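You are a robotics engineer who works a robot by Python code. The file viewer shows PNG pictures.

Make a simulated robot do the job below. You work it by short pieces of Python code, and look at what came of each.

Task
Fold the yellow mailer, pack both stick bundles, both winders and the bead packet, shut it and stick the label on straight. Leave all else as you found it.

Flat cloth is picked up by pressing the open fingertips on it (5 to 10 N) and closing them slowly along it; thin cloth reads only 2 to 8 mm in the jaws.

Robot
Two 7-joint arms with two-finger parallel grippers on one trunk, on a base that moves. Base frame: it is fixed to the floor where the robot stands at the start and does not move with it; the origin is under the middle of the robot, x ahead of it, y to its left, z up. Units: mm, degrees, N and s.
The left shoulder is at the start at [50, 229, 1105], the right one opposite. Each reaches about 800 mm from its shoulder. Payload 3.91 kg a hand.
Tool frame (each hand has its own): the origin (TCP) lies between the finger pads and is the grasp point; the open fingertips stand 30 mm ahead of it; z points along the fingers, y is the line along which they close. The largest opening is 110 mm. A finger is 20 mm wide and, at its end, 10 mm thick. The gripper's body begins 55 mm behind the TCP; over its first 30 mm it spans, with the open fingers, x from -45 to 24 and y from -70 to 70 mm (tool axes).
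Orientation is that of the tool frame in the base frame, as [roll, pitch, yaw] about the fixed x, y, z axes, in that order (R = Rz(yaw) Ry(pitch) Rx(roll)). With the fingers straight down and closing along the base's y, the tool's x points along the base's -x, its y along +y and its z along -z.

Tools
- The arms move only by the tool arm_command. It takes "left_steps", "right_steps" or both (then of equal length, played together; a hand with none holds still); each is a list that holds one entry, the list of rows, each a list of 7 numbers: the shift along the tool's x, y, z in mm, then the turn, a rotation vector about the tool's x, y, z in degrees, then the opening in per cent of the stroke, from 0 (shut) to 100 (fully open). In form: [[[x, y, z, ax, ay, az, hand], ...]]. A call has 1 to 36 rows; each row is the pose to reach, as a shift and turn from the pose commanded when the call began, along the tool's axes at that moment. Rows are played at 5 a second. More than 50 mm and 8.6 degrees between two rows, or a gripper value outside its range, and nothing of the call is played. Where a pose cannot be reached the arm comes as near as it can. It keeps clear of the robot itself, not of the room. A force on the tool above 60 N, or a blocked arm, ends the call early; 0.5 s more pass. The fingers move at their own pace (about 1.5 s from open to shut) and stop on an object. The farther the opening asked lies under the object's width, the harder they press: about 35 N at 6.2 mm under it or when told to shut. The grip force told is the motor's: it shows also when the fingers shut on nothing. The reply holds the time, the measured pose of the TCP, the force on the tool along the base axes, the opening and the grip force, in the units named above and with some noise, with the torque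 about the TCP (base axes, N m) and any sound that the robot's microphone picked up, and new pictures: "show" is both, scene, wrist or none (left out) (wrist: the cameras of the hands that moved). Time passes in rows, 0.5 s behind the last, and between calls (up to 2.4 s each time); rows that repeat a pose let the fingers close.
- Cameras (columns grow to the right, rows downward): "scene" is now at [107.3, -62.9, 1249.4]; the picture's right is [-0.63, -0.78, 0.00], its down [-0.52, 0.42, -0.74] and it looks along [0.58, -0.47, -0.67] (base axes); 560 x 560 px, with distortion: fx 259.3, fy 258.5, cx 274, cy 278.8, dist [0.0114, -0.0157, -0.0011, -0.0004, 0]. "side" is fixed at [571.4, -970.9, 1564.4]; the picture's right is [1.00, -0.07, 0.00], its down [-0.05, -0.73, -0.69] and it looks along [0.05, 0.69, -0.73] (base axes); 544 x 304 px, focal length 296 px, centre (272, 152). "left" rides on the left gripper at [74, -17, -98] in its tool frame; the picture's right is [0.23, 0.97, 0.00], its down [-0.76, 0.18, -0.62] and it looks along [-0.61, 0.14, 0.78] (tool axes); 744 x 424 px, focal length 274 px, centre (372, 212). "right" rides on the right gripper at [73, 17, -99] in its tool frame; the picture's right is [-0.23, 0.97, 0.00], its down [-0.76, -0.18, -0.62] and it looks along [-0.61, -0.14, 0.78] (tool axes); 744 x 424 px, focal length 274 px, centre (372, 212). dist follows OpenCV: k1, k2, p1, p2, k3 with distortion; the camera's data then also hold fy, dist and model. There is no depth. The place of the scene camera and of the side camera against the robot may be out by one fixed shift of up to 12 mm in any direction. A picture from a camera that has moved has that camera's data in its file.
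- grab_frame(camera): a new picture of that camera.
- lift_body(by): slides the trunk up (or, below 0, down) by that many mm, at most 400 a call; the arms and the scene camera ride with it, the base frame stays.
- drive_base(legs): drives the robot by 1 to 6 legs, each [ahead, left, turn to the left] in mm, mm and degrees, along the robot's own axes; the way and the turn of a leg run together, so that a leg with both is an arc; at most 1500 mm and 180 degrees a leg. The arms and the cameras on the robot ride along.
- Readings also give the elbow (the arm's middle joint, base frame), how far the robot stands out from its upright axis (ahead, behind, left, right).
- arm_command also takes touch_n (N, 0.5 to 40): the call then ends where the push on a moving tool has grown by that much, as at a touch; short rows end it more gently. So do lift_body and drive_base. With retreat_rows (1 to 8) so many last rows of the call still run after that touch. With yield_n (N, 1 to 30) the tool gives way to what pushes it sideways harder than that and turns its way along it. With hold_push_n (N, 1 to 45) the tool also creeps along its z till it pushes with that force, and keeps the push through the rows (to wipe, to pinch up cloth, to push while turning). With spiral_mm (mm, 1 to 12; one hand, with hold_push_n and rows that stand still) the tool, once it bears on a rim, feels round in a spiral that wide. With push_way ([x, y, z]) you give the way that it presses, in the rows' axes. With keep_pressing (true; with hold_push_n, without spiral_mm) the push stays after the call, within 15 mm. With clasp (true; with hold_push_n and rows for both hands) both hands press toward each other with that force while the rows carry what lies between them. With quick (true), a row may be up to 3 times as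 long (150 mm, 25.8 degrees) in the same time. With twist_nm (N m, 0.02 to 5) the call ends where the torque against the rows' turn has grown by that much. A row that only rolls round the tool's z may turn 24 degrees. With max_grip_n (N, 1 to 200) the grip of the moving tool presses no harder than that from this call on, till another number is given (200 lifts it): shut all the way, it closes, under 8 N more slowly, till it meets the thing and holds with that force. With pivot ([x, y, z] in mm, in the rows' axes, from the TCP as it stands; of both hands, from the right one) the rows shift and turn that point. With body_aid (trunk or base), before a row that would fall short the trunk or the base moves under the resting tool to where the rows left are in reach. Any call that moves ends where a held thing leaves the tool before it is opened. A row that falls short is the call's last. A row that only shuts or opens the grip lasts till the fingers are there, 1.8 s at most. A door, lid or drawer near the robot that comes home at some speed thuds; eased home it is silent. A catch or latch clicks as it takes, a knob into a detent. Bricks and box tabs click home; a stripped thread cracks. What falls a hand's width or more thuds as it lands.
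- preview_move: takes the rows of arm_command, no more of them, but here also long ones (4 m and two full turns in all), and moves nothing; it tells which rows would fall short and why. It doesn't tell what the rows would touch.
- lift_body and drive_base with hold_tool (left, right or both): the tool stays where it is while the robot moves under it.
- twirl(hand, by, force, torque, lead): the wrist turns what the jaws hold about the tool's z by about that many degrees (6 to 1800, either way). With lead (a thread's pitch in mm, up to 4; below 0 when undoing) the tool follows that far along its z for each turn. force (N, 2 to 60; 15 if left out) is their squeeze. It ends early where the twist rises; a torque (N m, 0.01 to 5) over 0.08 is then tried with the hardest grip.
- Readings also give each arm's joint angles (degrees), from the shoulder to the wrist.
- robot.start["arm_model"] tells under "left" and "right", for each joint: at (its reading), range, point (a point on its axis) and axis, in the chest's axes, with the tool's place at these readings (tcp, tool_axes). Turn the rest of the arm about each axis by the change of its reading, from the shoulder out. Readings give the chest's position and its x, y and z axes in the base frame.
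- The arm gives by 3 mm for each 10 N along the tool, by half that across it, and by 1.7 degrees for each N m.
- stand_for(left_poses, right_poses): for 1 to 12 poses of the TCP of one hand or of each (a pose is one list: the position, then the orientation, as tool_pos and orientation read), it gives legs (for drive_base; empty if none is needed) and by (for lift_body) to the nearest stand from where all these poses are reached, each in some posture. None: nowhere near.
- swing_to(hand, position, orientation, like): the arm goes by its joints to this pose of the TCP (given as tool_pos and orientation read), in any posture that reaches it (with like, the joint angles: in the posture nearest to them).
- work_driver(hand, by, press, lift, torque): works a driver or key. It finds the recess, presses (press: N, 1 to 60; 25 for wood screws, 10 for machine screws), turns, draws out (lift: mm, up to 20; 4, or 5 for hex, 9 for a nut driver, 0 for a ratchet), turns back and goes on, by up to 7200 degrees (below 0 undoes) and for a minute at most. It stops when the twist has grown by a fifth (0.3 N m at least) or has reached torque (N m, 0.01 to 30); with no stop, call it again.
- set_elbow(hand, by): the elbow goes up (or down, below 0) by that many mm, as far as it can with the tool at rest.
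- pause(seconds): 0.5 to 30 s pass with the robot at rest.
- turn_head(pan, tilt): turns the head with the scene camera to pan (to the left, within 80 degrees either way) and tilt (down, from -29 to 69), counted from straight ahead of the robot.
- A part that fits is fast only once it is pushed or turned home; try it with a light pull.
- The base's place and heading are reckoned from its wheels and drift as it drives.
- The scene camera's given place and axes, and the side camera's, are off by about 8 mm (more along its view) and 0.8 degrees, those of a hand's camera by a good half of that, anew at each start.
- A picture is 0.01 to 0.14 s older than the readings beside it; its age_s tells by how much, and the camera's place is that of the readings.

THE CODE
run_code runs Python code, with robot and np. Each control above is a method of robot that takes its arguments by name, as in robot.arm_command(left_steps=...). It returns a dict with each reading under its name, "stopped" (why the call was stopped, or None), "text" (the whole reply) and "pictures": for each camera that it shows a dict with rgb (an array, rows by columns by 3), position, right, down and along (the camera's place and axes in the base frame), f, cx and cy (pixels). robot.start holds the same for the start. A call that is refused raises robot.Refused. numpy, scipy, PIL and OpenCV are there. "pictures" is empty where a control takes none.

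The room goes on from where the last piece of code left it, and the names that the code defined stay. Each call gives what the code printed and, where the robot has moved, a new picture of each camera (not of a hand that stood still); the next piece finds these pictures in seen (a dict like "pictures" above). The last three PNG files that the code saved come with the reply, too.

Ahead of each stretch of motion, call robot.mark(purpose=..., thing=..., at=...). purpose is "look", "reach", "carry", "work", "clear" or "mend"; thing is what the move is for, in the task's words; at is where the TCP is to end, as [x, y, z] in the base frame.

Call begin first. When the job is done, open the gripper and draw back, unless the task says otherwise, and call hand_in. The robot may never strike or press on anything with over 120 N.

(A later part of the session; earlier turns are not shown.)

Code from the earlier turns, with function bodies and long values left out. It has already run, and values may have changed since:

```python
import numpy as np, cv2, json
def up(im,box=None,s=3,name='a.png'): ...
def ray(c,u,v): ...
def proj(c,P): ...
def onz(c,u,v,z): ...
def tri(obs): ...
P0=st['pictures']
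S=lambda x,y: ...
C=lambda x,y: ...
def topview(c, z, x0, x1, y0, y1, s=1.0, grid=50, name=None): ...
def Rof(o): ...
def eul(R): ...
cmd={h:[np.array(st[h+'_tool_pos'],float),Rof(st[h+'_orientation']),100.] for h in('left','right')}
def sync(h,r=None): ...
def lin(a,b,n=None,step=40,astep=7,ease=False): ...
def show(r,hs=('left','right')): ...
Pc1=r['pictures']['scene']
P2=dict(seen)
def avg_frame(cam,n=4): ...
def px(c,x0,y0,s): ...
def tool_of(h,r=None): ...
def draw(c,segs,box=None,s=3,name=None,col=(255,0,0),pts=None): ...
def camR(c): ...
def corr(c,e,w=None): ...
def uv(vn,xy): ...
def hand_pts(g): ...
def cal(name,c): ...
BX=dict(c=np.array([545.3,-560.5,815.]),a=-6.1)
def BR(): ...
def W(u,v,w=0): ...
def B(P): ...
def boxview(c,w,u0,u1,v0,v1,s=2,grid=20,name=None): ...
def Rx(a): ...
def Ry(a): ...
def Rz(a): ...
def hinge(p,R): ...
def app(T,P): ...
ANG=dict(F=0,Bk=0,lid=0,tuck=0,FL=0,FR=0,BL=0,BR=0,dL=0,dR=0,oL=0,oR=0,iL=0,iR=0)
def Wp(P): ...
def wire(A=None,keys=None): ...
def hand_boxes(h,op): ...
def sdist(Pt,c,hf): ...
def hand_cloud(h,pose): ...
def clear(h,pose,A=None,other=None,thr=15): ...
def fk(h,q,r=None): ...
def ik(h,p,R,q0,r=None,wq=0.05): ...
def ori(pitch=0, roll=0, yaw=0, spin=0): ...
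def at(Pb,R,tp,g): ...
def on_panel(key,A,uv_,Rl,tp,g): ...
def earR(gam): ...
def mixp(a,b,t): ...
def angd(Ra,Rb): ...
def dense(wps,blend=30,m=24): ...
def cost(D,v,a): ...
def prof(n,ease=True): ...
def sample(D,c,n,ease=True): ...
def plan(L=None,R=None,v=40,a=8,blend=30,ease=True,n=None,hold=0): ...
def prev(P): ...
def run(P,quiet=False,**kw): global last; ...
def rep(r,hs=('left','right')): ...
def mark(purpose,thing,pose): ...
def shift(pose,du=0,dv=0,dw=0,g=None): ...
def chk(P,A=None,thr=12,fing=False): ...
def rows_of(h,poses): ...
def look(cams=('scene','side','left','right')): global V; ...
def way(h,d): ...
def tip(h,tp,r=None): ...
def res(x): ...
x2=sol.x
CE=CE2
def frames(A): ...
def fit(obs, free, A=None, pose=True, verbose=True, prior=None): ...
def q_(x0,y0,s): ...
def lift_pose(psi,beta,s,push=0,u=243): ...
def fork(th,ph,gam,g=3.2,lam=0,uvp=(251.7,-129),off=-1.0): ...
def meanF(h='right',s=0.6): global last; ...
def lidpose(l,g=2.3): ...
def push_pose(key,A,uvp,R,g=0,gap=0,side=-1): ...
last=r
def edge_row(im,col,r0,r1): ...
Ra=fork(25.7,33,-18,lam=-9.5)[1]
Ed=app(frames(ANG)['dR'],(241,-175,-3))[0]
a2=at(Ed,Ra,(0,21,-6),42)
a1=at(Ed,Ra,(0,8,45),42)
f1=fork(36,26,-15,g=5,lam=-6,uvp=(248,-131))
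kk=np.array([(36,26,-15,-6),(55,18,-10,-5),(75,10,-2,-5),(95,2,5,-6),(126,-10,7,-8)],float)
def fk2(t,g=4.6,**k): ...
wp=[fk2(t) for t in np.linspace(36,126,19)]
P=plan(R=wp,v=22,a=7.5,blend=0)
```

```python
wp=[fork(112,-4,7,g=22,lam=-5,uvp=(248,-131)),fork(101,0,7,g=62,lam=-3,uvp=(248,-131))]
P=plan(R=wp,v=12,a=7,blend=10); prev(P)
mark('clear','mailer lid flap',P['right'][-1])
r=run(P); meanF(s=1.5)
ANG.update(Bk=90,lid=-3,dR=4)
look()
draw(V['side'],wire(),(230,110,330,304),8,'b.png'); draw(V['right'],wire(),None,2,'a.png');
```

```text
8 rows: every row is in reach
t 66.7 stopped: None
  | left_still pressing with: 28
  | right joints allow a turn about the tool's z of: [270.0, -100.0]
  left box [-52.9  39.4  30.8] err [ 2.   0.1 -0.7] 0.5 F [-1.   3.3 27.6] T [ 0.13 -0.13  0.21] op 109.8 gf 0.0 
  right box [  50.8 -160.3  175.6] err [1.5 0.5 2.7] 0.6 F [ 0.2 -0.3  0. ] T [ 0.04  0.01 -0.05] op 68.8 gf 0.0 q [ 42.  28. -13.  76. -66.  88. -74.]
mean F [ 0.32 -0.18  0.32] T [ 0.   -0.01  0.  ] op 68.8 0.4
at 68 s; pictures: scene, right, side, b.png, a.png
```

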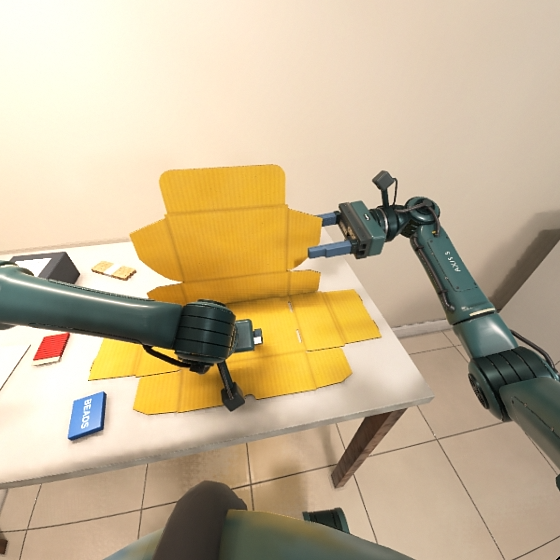

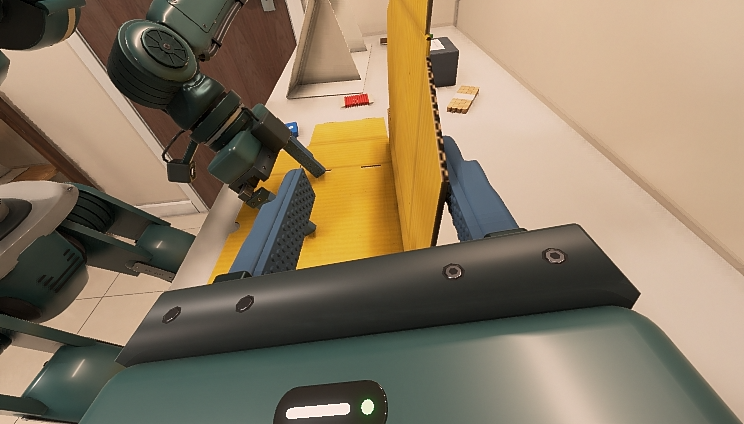

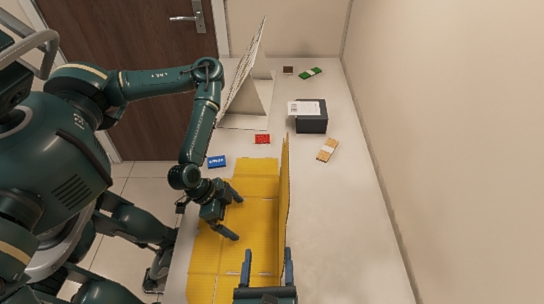

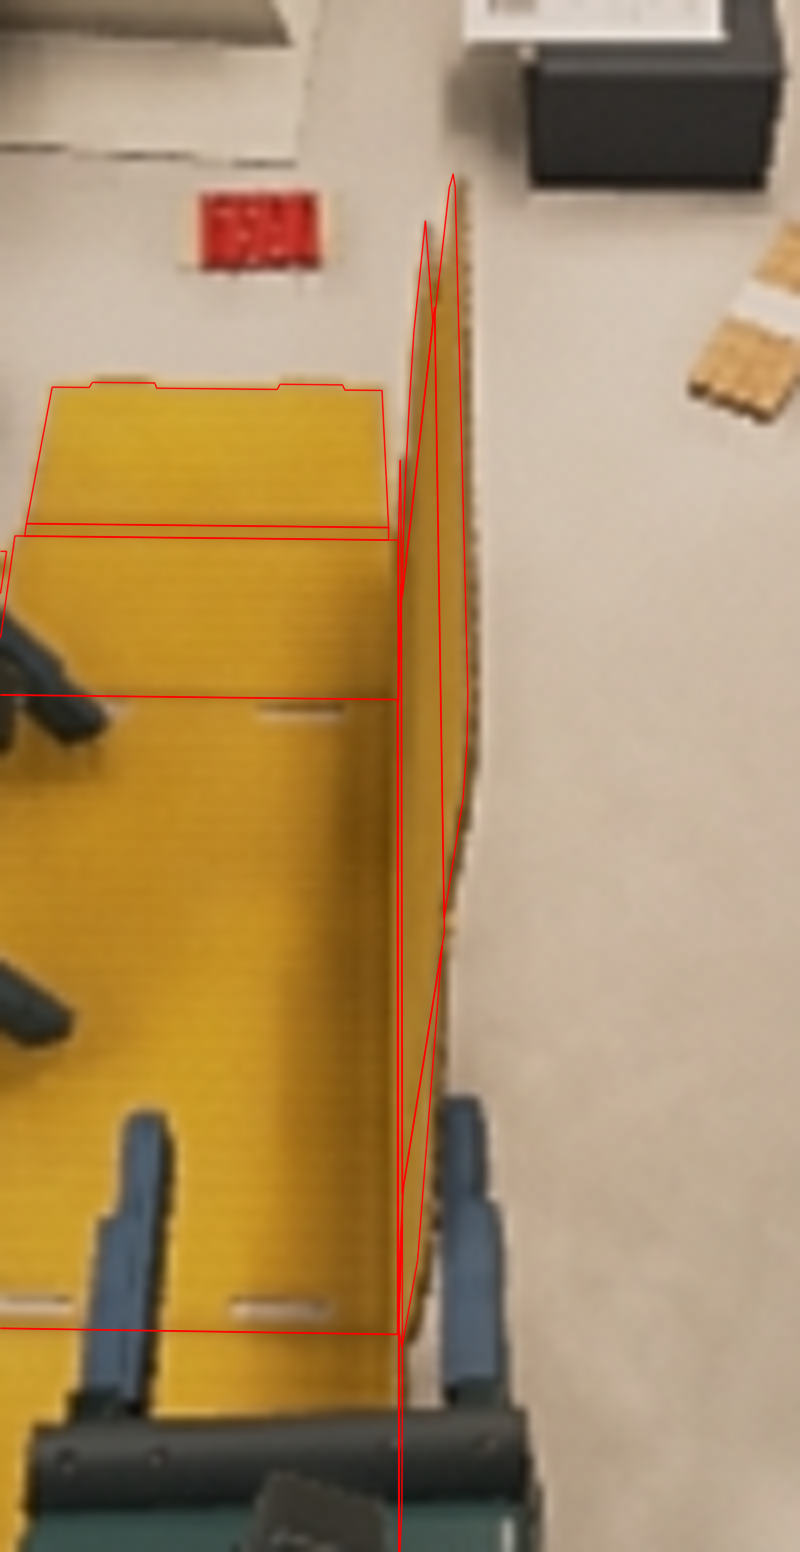

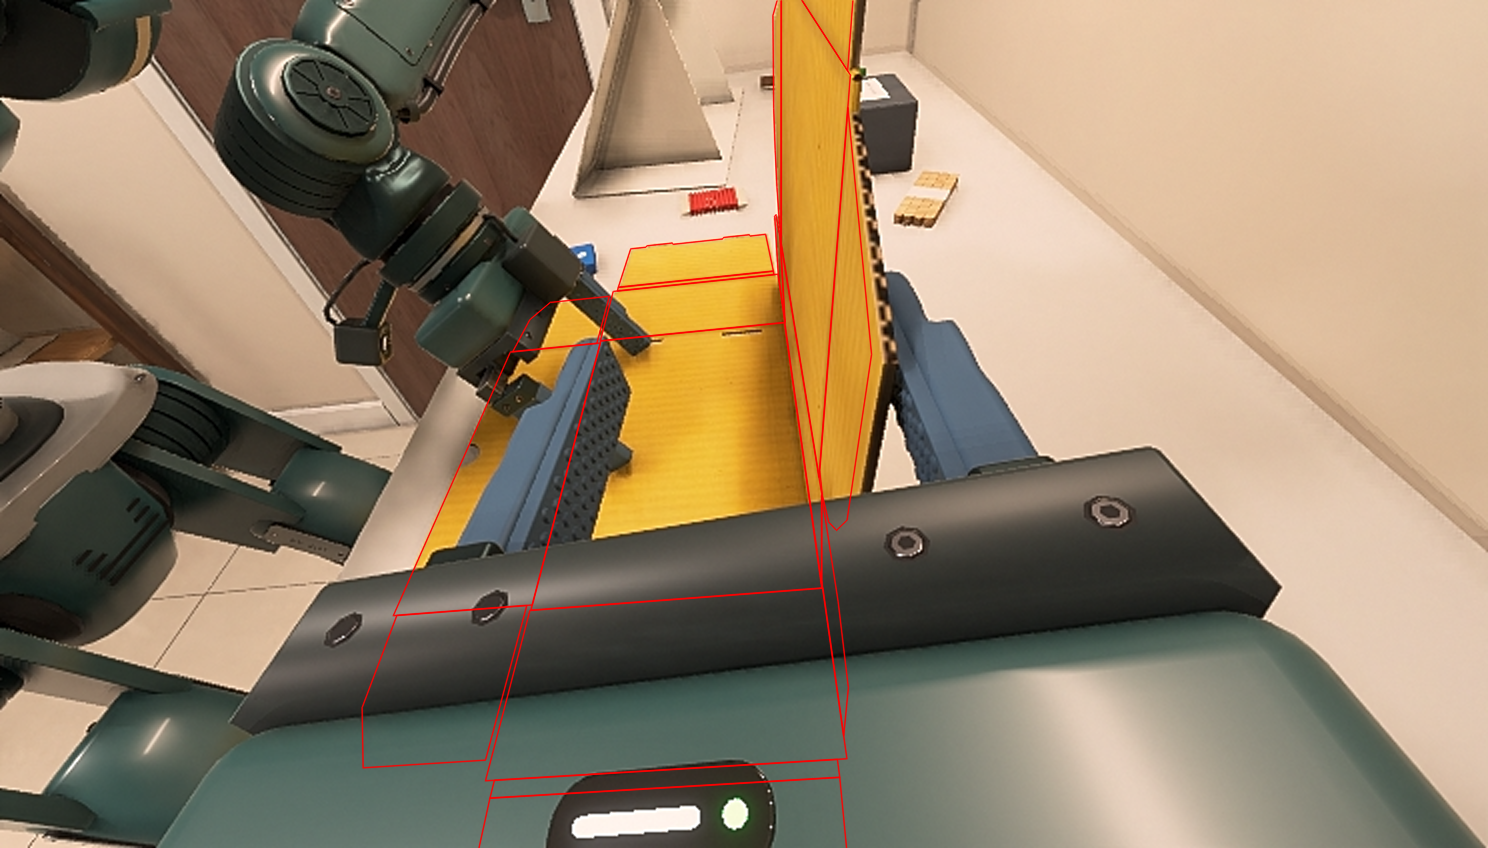

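```python
ANG.update(Bk=90,lid=-3.5,dR=1)
sync('left')
Rl=ori(0,-25,0,90); print(BR().T@Rl)
Lside=at((-5,238,0),Rl,(-10,0,30),82)
print(B(Lside[0]),clear('left',Lside,dict(Bk=148,lid=-5),None,30),clear('left',Lside,dict(Bk=120,lid=-5),None,30))
P=plan(L=[shift(tuple(cmd['left']),du=-4,dw=35),at((-35,170,55),ori(14,-12,0,45),(0,0,30),90),shift(Lside,dw=30),shift(Lside,dw=4)],v=40); prev(P); chk(P,fing=True)
q=last['left_joint angles']
for p in P['left'][::3]+[Lside]:
    q,e=ik('left',p[0],p[1],q); print(q.round(),round(e,1),fk('left',q)[2][3].round(),fk('left',q)[2][5].round())
```

```text
[[-0.   -1.    0.  ]
 [-0.91  0.   -0.42]
 [ 0.42 -0.   -0.91]]
[ -5.   241.62  31.42] ['f-1/iL 1', 'f+1/iL 1'] ['cam/dL 4', 'f-1/iL 1', 'f+1/iL 1']
16 rows: every row is in reach
  row 15 left ['f-1/iL 5', 'f+1/iL 5']
[  93.   20. -108.  118. -127.   80.  -74.] 0.0 [ 444. -226. 1119.] [ 395. -509. 1032.]
[  94.   33. -102.  121. -116.   77.  -69.] 0.0 [ 422. -156. 1123.] [ 426. -452. 1069.]
[  92.   48.  -98.  121. -106.   71.  -66.] 0.0 [ 381.  -87. 1114.] [ 461. -375. 1083.]
[ 90.  56. -95. 114. -93.  68. -62.] 0.0 [ 353.  -57. 1106.] [ 503. -317. 1082.]
[ 87.  58. -93. 103. -80.  68. -58.] 0.0 [ 344.  -49. 1096.] [ 547. -269. 1067.]
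[ 82.  58. -93.  96. -74.  65. -57.] 0.0 [ 342.  -49. 1082.] [ 567. -242. 1030.]
[ 82.  58. -94.  96. -75.  65. -57.] 0.0 [ 342.  -49. 1080.] [ 567. -242. 1026.]
at 68 s; pictures: scene, side
```

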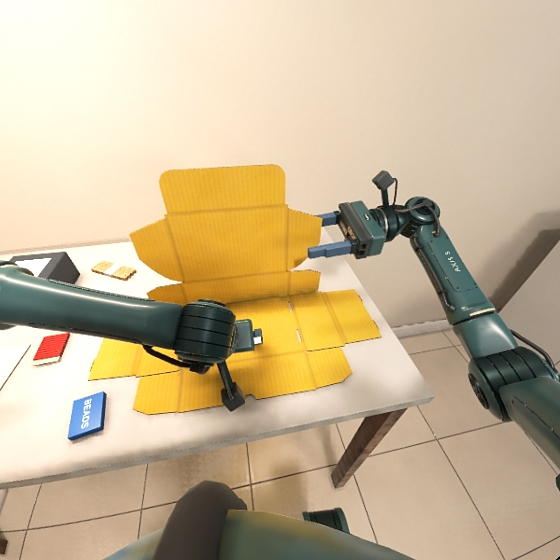

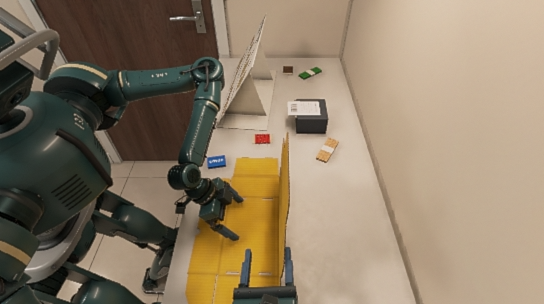

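```python
w0=x2[24:27]
c_s=cal('side',P0['side']); c_0=corr(P0['scene'],CE['scene'],w0); c_1=corr(Pc1,CE['scene'],w0); c_2=cal('scene',P2['scene'])
qS=q_(150,0,4); q0=q_(0,150,3); q1=q_(60,100,3); q2=q_(0,60,2.5)
CARD={}
CARD['TR']=tri([(c_s,*qS(408,268)),(c_0,*q0(415,120))])
CARD['TL']=tri([(c_s,*qS(465,52)),(c_1,*q1(487,303))])
CARD['BR']=tri([(c_s,*qS(267,508)),(c_1,*q1(1005,908)),(c_2,*q2(222,820)),(c_0,*q0(590,603))])
CARD['BL']=(onz(c_1,*q1(421,695),821),0)
print(CARD)
CP={k:v[0] for k,v in CARD.items()}
cardpts=np.array([CP['BR']+(CP['BL']-CP['BR'])*a+((CP['TR']-CP['BR'])*(1-a)+(CP['TL']-CP['BL'])*a)*b for a in np.linspace(0,1,30) for b in np.linspace(0,1,25)])
def segd(P,a,b):
    t=np.clip((P-a)@(b-a)/((b-a)@(b-a)),0,1); return np.linalg.norm(P-(a+t[:,None]*(b-a)),axis=1).min()
def arm_card(h,q,r=None):
    p,R,pts=fk(h,q,r); return [round(segd(cardpts,pts[a],pts[b])) for a,b in((1,3),(3,5),(5,6))]
Rl=ori(0,-30,0,90)
Lside=at((-5,250,0),Rl,(-10,0,30),82)
print(clear('left',Lside,dict(Bk=120,lid=-5),None,30),clear('left',Lside,dict(Bk=135,lid=-5),None,30))
P=plan(L=[shift(tuple(cmd['left']),du=-4,dw=35),at((-35,175,55),ori(14,-14,0,45),(0,0,30),90),shift(Lside,dw=30),shift(Lside,dw=4)],v=40); prev(P); chk(P)
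q=last['left_joint angles']
for p in P['left'][::3]+[Lside]:
    q,e=ik('left',p[0],p[1],q); print(q.round(),round(e,1),fk('left',q)[2][3].round(),arm_card('left',q))
```

```text
{'TR': (array([ 567.66, -144.12, 1082.79]), [0.2, 0.2]), 'TL': (array([ 634.62,  273.38, 1080.27]), [0.3, 0.3]), 'BR': (array([ 423.13, -116.01,  822.28]), [1.4, 4.7, 0.9, 4.1]), 'BL': (array([494.57, 298.72, 821.  ]), 0)}
['cam/dL 30', 'f-1/iL 0', 'f+1/iL 0'] ['f-1/iL 0', 'f+1/iL 0']
17 rows: every row is in reach
[  93.   20. -108.  118. -127.   80.  -74.] 0.0 [ 444. -226. 1118.] [151, 151, 389]
[  94.   33. -102.  121. -117.   77.  -70.] 0.0 [ 423. -156. 1123.] [147, 147, 331]
[  92.   48.  -98.  121. -107.   70.  -67.] 0.0 [ 381.  -88. 1114.] [184, 157, 255]
[ 90.  57. -95. 116. -93.  66. -66.] 0.0 [ 346.  -51. 1106.] [215, 137, 180]
[ 86.  60. -93. 105. -79.  66. -64.] 0.0 [ 334.  -41. 1096.] [222, 92, 119]
[ 82.  61. -92.  95. -68.  65. -63.] 0.0 [ 329.  -38. 1083.] [220, 44, 76]
[ 80.  61. -93.  94. -68.  64. -64.] 0.0 [ 330.  -40. 1078.] [216, 41, 80]
at 68 s; pictures: scene, side
```

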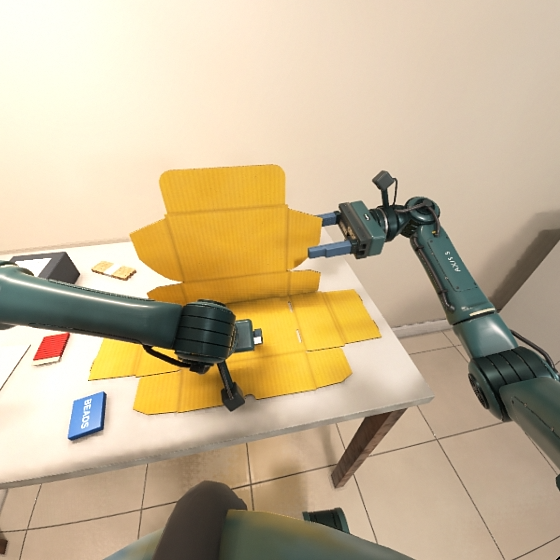

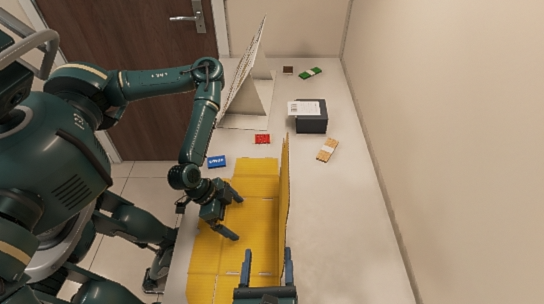

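```python
Lside=at((-25,258,0),ori(30,0),(10,0,30),17)
print(clear('left',Lside,dict(Bk=120,lid=-5),None,30),clear('left',Lside,dict(Bk=148,lid=-5),None,30))
P=plan(L=[shift(tuple(cmd['left']),du=0,dv=10,dw=28,g=90),shift(Lside,dv=-12,dw=28,g=22),shift(Lside,dw=3)],v=40,blend=22); prev(P); chk(P)
q=last['left_joint angles']
for p in P['left'][::2]+[Lside]:
    q,e=ik('left',p[0],p[1],q); print(q.round(),round(e,1),fk('left',q)[2][3].round(),arm_card('left',q))
```

```text
['f-1/iL 1', 'f+1/iL 0'] ['body/dL 13', 'f-1/iL 1', 'f+1/iL 0']
9 rows: every row is in reach
[  93.   20. -109.  118. -127.   80.  -75.] 0.0 [ 444. -221. 1118.] [149, 149, 384]
[  96.   31. -109.  124. -126.   77.  -80.] 0.0 [ 426. -165. 1131.] [149, 149, 331]
[  98.   45. -112.  127. -127.   72.  -88.] 0.0 [ 389.  -99. 1133.] [185, 166, 262]
[ 100.   58. -115.  127. -127.   66. -100.] 0.0 [ 339.  -46. 1130.] [234, 164, 193]
[  98.   62. -117.  126. -130.   62. -102.] 0.0 [ 326.  -35. 1120.] [242, 150, 170]
[  97.   62. -117.  126. -131.   61. -102.] 0.0 [ 327.  -35. 1119.] [240, 149, 170]
at 68 s; pictures: scene, side
```

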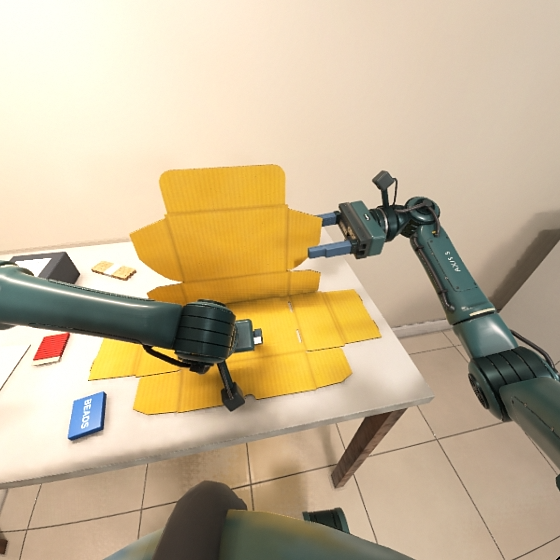

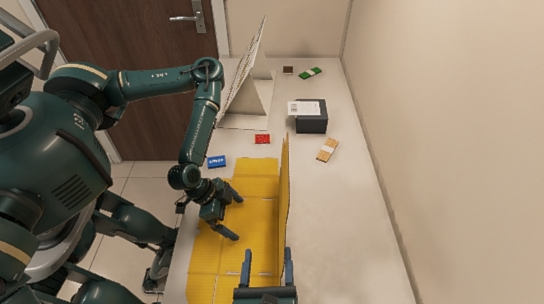

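```python
P=plan(L=[shift(tuple(cmd['left']),du=0,dv=8,dw=32,g=92),shift(Lside,dv=-10,dw=32,g=20),shift(Lside,dw=9)],v=40,blend=22)
mark('reach','hold the mailer down by its left side flap',Lside)
r=run(P); print(tip('left',(10,0,30)))
def press(h,n=25,rows=7,**k):
    return run({h:[tuple(cmd[h])]*rows},hold_push_n=n,push_way=way(h,(0,0,-1)),keep_pressing=True,**k)
mark('work','hold the mailer down by its left side flap',Lside)
r=press('left',24,7); print(tip('left',(10,0,30)))
look()
draw(V['side'],wire(),(170,110,330,304),6,'b.png'); draw(V['scene'],wire(),(60,140,440,440),4,'c.png');
```

```text
t 70.7 stopped: None
  | left joints allow a turn about the tool's z of: [80.0, -290.0]
  left box [-30.5 257.   31.7] err [ 0.8 -1.  -8.3] 1.1 F [-2.4 -2.  10.5] T [-0.04 -0.01 -0.05] op 19.7 gf 3.5 q [  98.   61. -118.  126. -129.   61. -102.]
  right box [  50.8 -159.8  174.1] err [1.6 1.  1.2] 0.7 F [0.1 0.2 0.3] T [-0.01 -0.    0.01] op 68.8 gf 0.1 
[-24.7 257.    0.6]
t 72.2 stopped: None
  | left_mean force: [-4.19, 1.54, 22.08]
  | left_still pressing with: 24
  | right_mean force: [0.41, 0.07, 0.06]
  | left joints allow a turn about the tool's z of: [80.0, -290.0]
  left box [-30.7 257.   31.3] err [0. 0. 0.] 0.0 F [-4.9  2.5 24.1] T [-0.01 -0.03  0.03] op 19.7 gf 3.1 q [  98.   61. -118.  126. -130.   61. -102.]
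  right box [  49.3 -160.8  174.6] err [ 0.1 -0.   1.7] 0.6 F [-0.2  0.3  0. ] T [-0.01  0.04 -0.01] op 68.8 gf 0.7 
[-24.5 257.    0.3]
at 72 s; pictures: scene, left, side, b.png, c.png
```

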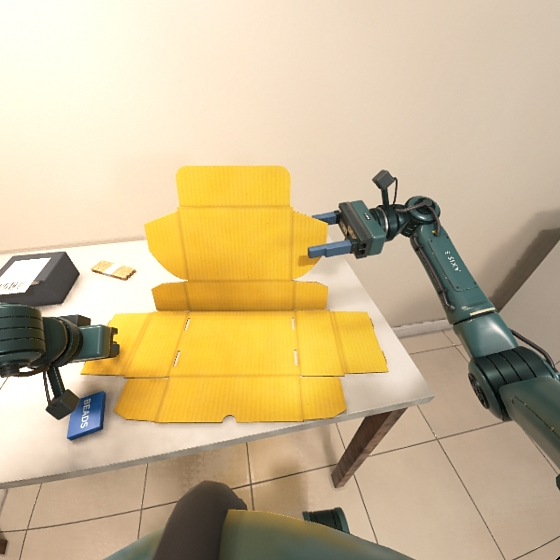

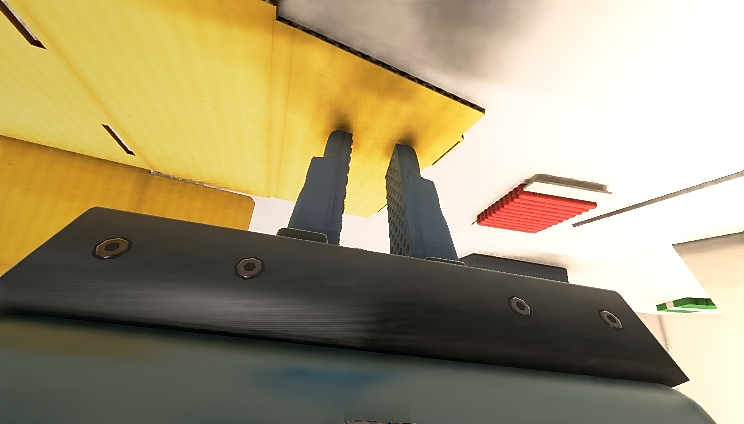

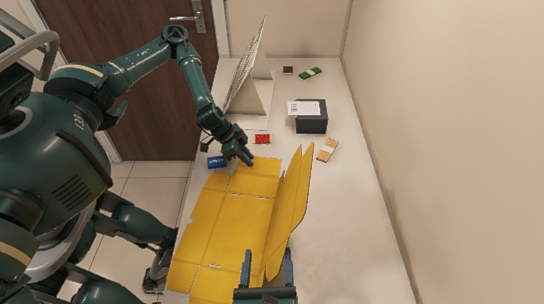

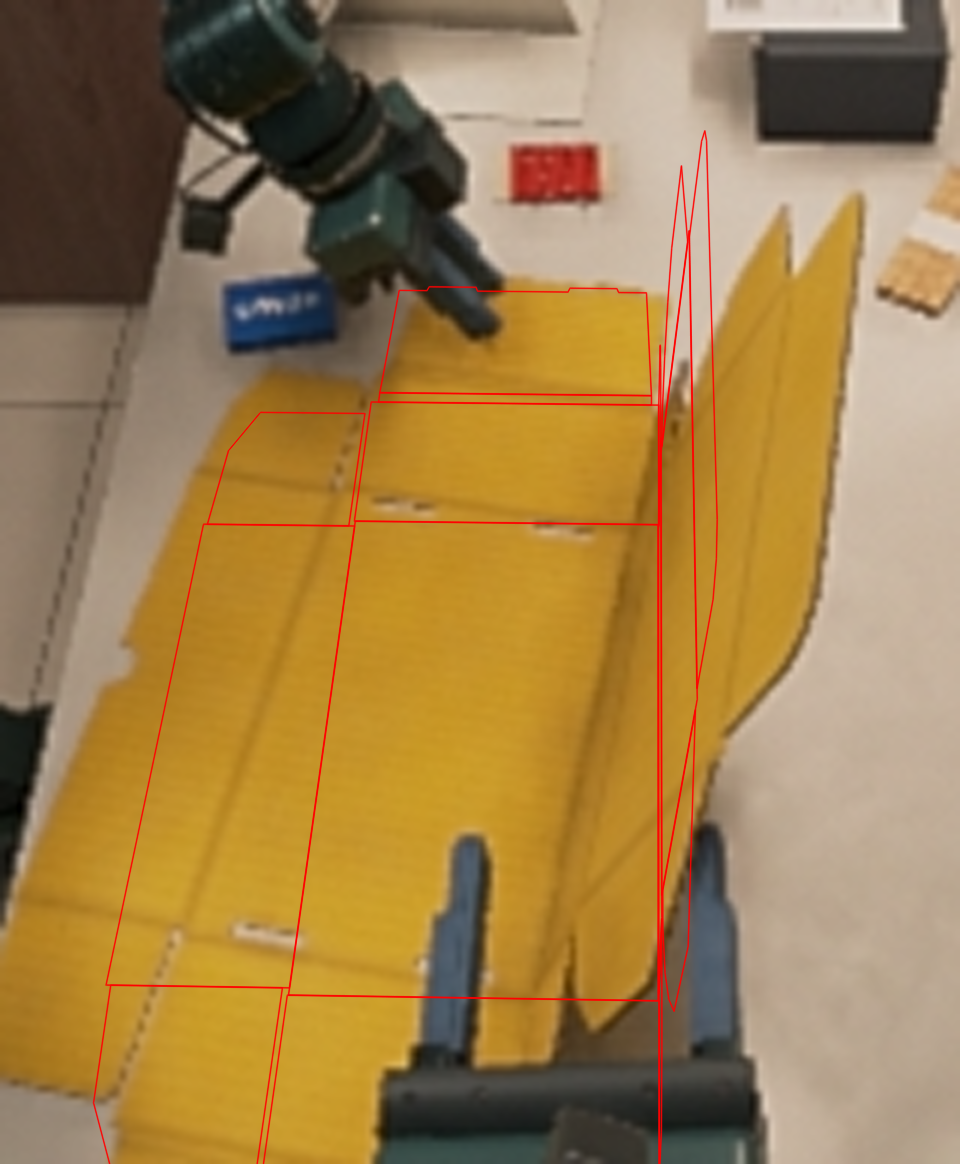

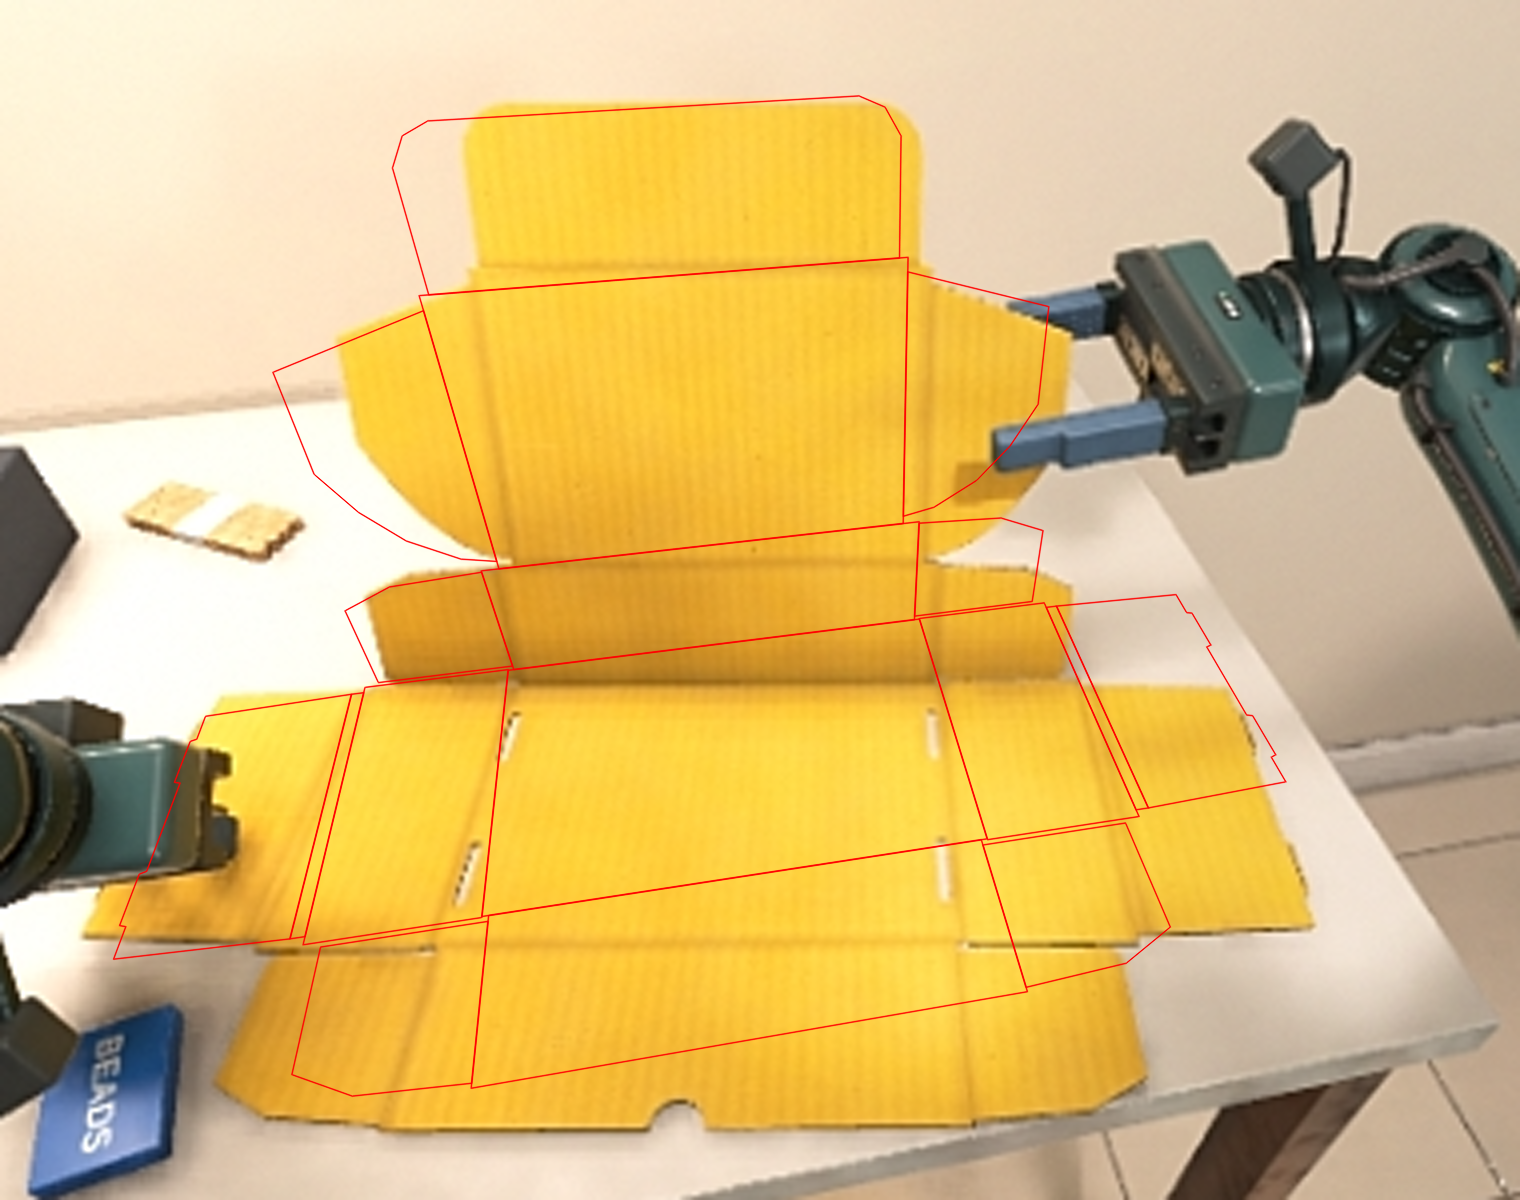

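```python
qs=q_(170,110,6); qc=q_(60,140,4); S_=V['side']; C_=V['scene']
obs=[(C_,'iL',(-70,275.3),qc(83,937)),(C_,'iR',(-70,-275.3),qc(1314,926)),(C_,'iR',(70,-275.3),qc(1225,688)),(C_,'FL',(-134.7,187),qc(216,1085)),(C_,'FR',(-134.7,-187),qc(1146,1080)),(C_,'F',(-152.4,115),qc(378,1130)),(C_,'F',(-152.4,-115),qc(975,1126)),
(C_,'dL',(271.5,175),qc(337,335)),(C_,'dR',(271.5,-175),qc(1072,333)),(C_,'lid',(301,106.3),qc(467,269)),(C_,'lid',(301,-106.3),qc(932,269)),(C_,'BR',(134.7,-187),qc(1072,588)),(C_,'BL',(134.7,187),qc(364,594)),
(S_,'dL',(271.5,175),qs(785,205)),(S_,'lid',(301,106.3),qs(793,273)),(S_,'lid',(301,-106.3),qs(727,738)),(S_,'FL',(-134.7,187),qs(270,373)),(S_,'iL',(70,275.3),qs(667,297))]
nb,na=fit(obs,['Bk','lid','dR'],dict(Bk=75)); BX.update(nb); ANG.update(na); print(BX)
print(tip('left',(10,0,30)),tip('right',(0,34,30)),tip('right',(0,-34,30)))
# table outline
TE=[onz(C_,*qc(1498,1022),820.5),onz(C_,*qc(700,1197),820.5),onz(C_,*qc(1135,478),820.5)]
print([t.round() for t in TE],[B(t).round() for t in TE])
draw(V['scene'],wire(),(60,140,440,440),4,'c.png'); draw(V['right'],wire(),None,2,'a.png');
```

```text
shift [-31.5  10.1] turn -9.29 {'Bk': np.float64(73.7), 'lid': np.float64(-2.0), 'dR': np.float64(5.5)} res [0.5 0.3 0.4 0.6 0.9 0.5 0.5 0.7 0.2 0.8 0.9 0.3 0.3 0.4 0.2 1.7 0.7 0.3]
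{'c': array([ 513.78, -549.89,  822.7 ]), 'a': np.float64(-14.182187508199966)}
[-33.  244.8   0.3] [ 136.2 -120.8  176. ] [  69.8 -131.6  166.6]
[array([ 320., -851.,  820.]), array([ 341., -518.,  820.]), array([ 706., -873.,  820.])] [array([-114., -339.,   -2.]), array([-175.,  -11.,   -2.]), array([ 265., -266.,   -2.])]
at 72 s; pictures: c.png, a.png
```

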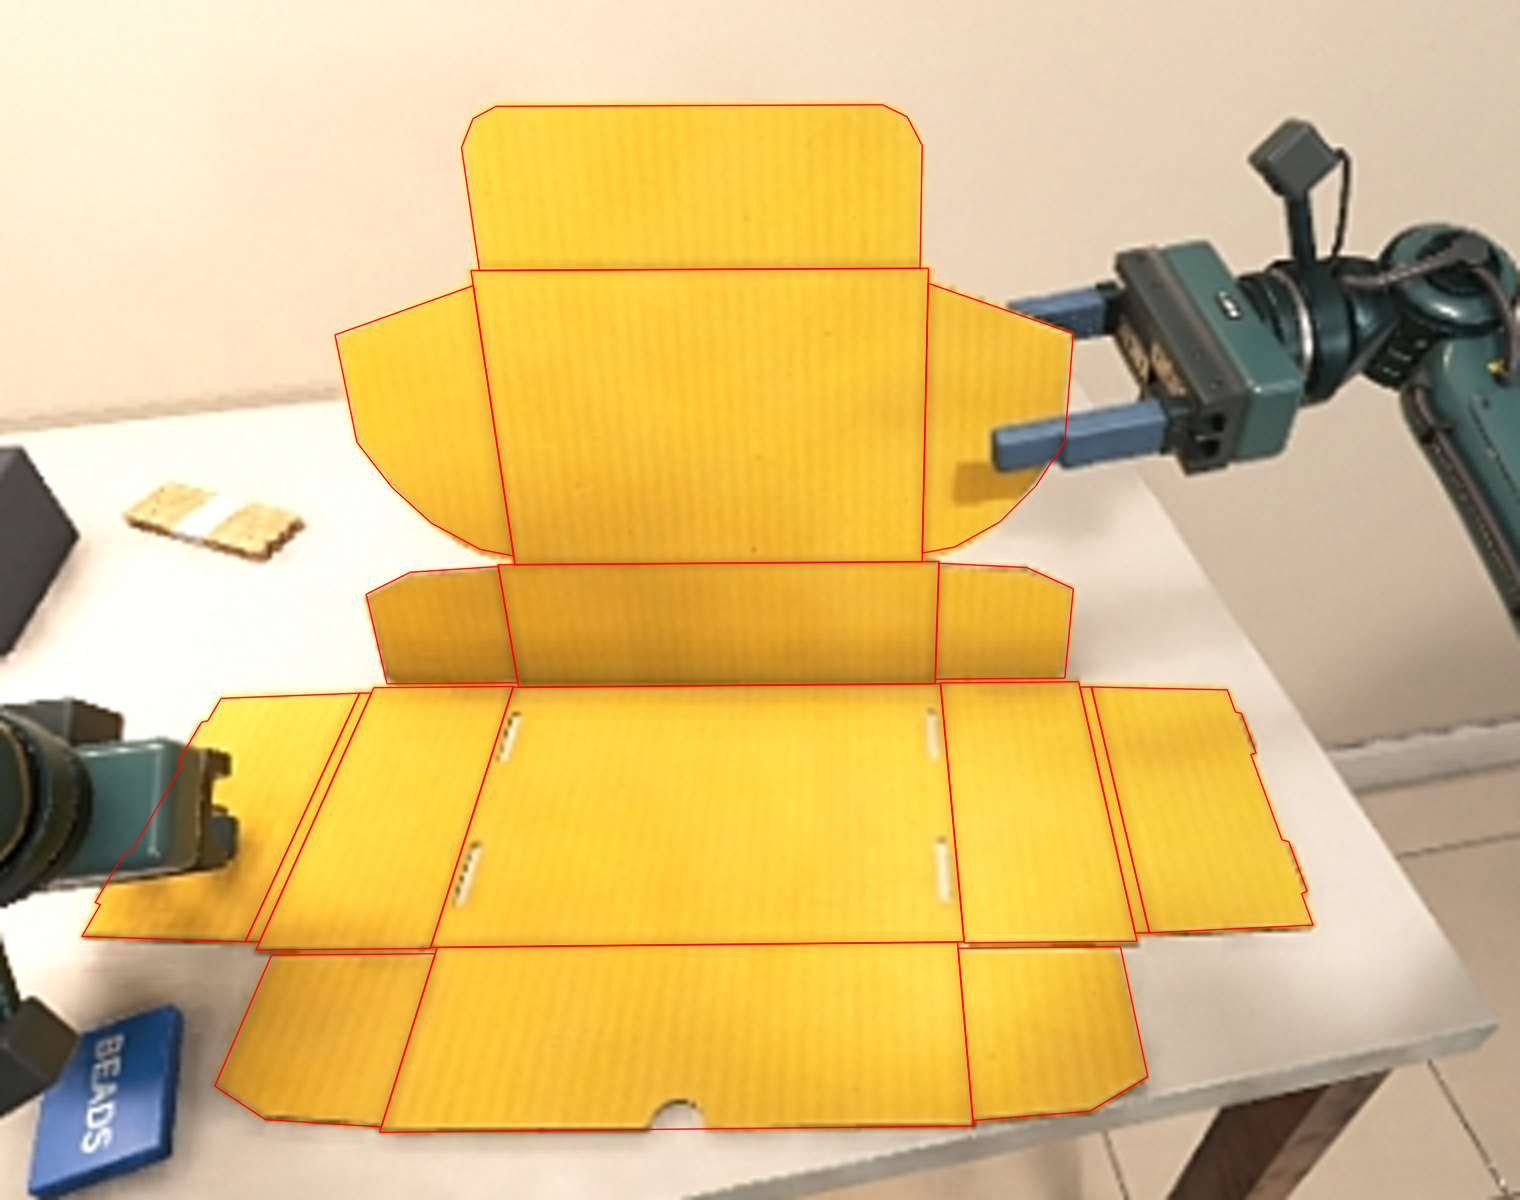

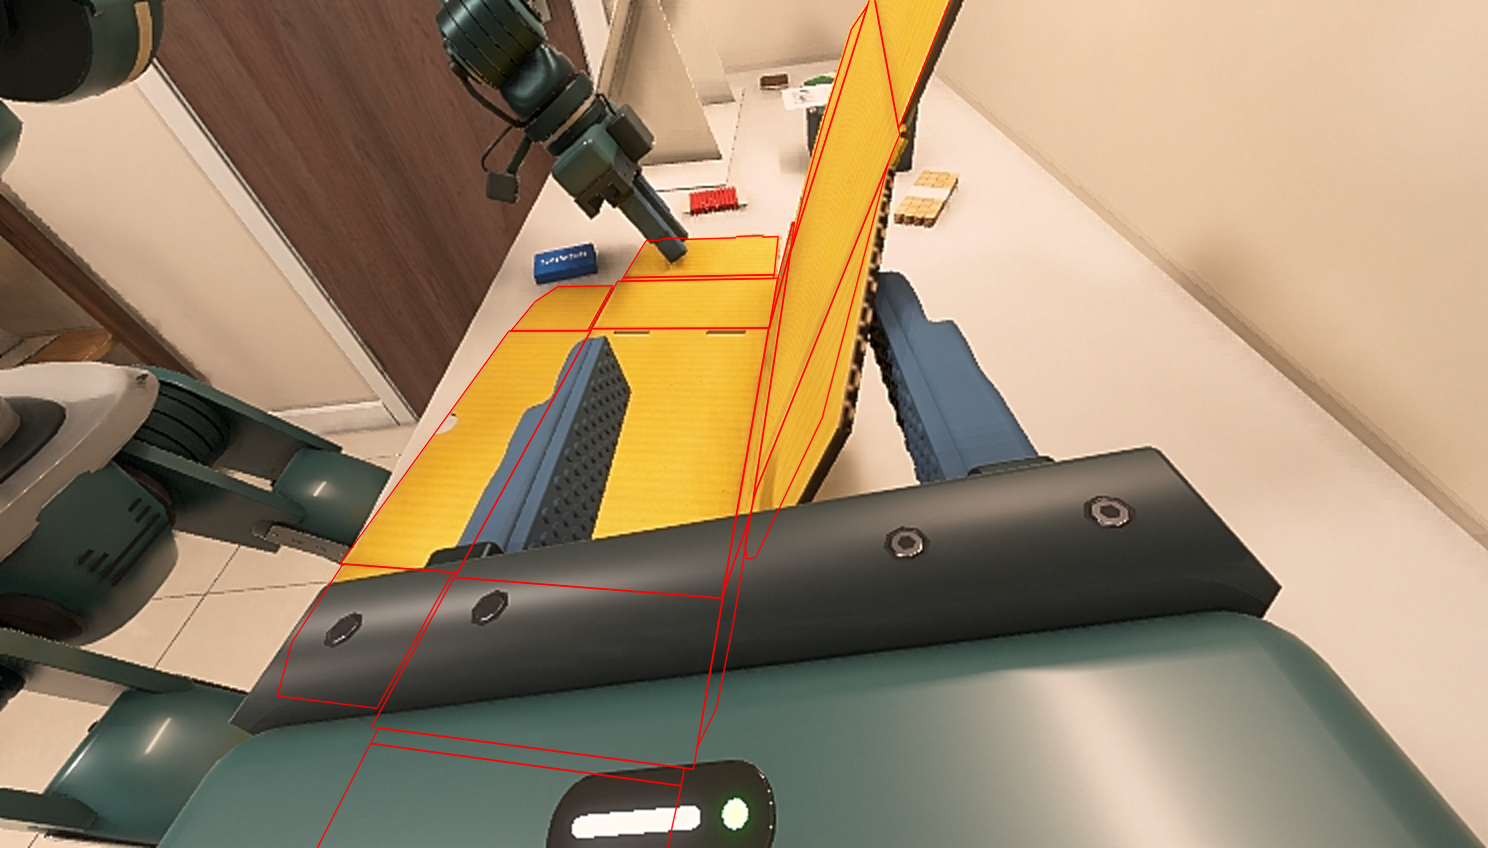

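```python
ANG['dR']=2
def fk3(th,lam,ph,g=0,gam=7): return fork(th,ph,gam,g=g,lam=lam,uvp=(248,-131),off=-1.5)
g0=fk3(73.7,-2,2)
print(B(g0[0]),B(cmd['right'][0]),angd(g0[1],cmd['right'][1]))
L2=at((-30,259,0),ori(30,0,-10),(10,0,30),17)
for th in (120,135,148): print(th,clear('left',tuple(cmd['left']),dict(Bk=th,lid=-6),None,30),clear('left',L2,dict(Bk=th,lid=-6),None,30))
q,e=ik('left',L2[0],L2[1],last['left_joint angles']); print(q.round(),e,arm_card('left',q))
q=last['right_joint angles']
for th,lam,ph in[(73.7,-2,2),(90,-3,0),(110,-4,-4),(130,-5,-8),(148,-7,-10),(160,-12,-12)]:
    p=fk3(th,lam,ph); q,e=ik('right',p[0],p[1],q); print(th,B(p[0]).round(),q.round(),round(e,1),fk('right',q)[2][3].round(),fk('right',q)[2][5].round(),[c for c in clear('right',p,dict(Bk=th,lid=lam,dR=ph),None,30) if c[0] not in 'fg'])
```

```text
[ 128.62 -160.8   167.2 ] [ 107.25 -155.66  172.94] 28.595880936528477
120 ['f-1/iL 1', 'f+1/iL 1'] ['f-1/iL 0', 'f+1/iL 0']
135 ['body/dL -4', 'cyl/dL 24', 'f-1/iL 1', 'f+1/iL 1'] ['body/dL 20', 'f-1/iL 0', 'f+1/iL 0']
148 ['body/dL -9', 'cyl/dL 26', 'f-1/iL 1', 'f+1/iL 1'] ['body/dL 17', 'f-1/iL 0', 'f+1/iL 0']
[ 101.   68. -121.  122. -121.   48. -132.] 0.07638639716693975 [270, 125, 131]
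73.7 [ 129. -161.  167.] [ 40.  31. -15.  78. -67.  79. -47.] 0.0 [ 270. -912.  915.] [ 554. -920. 1014.] []
90 [  83. -161.  175.] [ 32.  33. -10.  91. -67.  77. -56.] 0.0 [ 237. -919.  896.] [ 510. -909. 1021.] []
110 [  28. -161.  168.] [ 22.  34.  -4. 104. -68.  77. -72.] 0.0 [ 198. -920.  875.] [ 462. -896. 1017.] []
130 [ -22. -160.  145.] [ 12.  33.  -0. 114. -72.  78. -89.] 0.0 [ 154. -915.  857.] [ 416. -883. 1001.] []
148 [ -58. -160.  111.] [   1.   31.    3.  121.  -76.   77. -108.] 0.0 [ 107. -903.  843.] [ 375. -871.  974.] []
160 [ -72. -159.   90.] [  -3.   31.    4.  123.  -78.   77. -117.] 0.0 [  86. -898.  840.] [ 361. -866.  958.] ['body/iR 22', 'body/table 23']
at 72 s; pictures: none, as the robot has not moved
```

```python
sync('right')
P=plan(R=[g0],v=10,a=6,hold=2)
mark('reach','lid flap of the mailer',g0)
r=run(P,max_grip_n=14)
c=tuple(cmd['left'])
P=plan(L=[shift(c,dw=16),shift(L2,dw=16),shift(L2,dw=9)],v=14,blend=8); prev(P)
mark('mend','hold the mailer further out on its left side flap',L2)
r=run(P); print(tip('left',(10,0,30)))
r=press('left',24,6); print(tip('left',(10,0,30)))
look()
draw(V['scene'],wire(),(60,140,440,440),4,'c.png');
```

```text
t 74.5 stopped: None
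  | left_mean force: [-4.72, 2.37, 24.03]
  | left_still pressing with: 24
  | right_mean force: [0.1, -0.13, 0.11]
  | right joints allow a turn about the tool's z of: [270.0, -120.0]
  left box [-39.1 243.7  31.3] err [0. 0. 0.] 0.1 F [-3.8  1.7 23. ] T [ 0.01 -0.02  0.03] op 19.7 gf 2.4 
  right box [ 129.1 -161.6  167.5] err [ 0.4 -0.8  0.3] 0.3 F [1.1 0.4 0.1] T [ 0.03 -0.03 -0.02] op 29.1 gf 0.6 q [ 41.  31. -15.  77. -66.  80. -47.]
5 rows: every row is in reach
t 76.4 stopped: None
  | left joints allow a turn about the tool's z of: [50.0, -310.0]
  left box [-36.9 260.3  31.3] err [-0.6  0.2 -8.7] 0.5 F [-0.5  0.6  4.2] T [-0.01  0.04  0.02] op 18.8 gf 0.2 q [ 100.   68. -120.  122. -120.   48. -132.]
  right box [ 129.9 -160.9  166.7] err [ 1.3 -0.1 -0.5] 0.7 F [-1.2  0.9  2.8] T [0.01 0.24 0.03] op 2.1 gf 14.9 
[-30.9 259.1   0.3]
t 77.7 stopped: None
  | left_mean force: [-3.82, 3.58, 20.17]
  | left_still pressing with: 24
  | right_mean force: [0.79, 0.59, 2.07]
  | left joints allow a turn about the tool's z of: [50.0, -310.0]
  left box [-37.3 260.2  30.8] err [0. 0. 0.] 0.0 F [-4.9  3.7 24.2] T [0.05 0.   0.02] op 18.8 gf 0.5 q [ 100.   68. -120.  123. -122.   48. -132.]
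  right box [ 129.5 -159.6  166.3] err [ 0.8  1.2 -0.9] 0.2 F [-0.5  1.   1.9] T [0.01 0.08 0.  ] op 2.4 gf 15.3 
[-30.9 259.   -0.2]
at 78 s; pictures: scene, right, left, side, c.png
```

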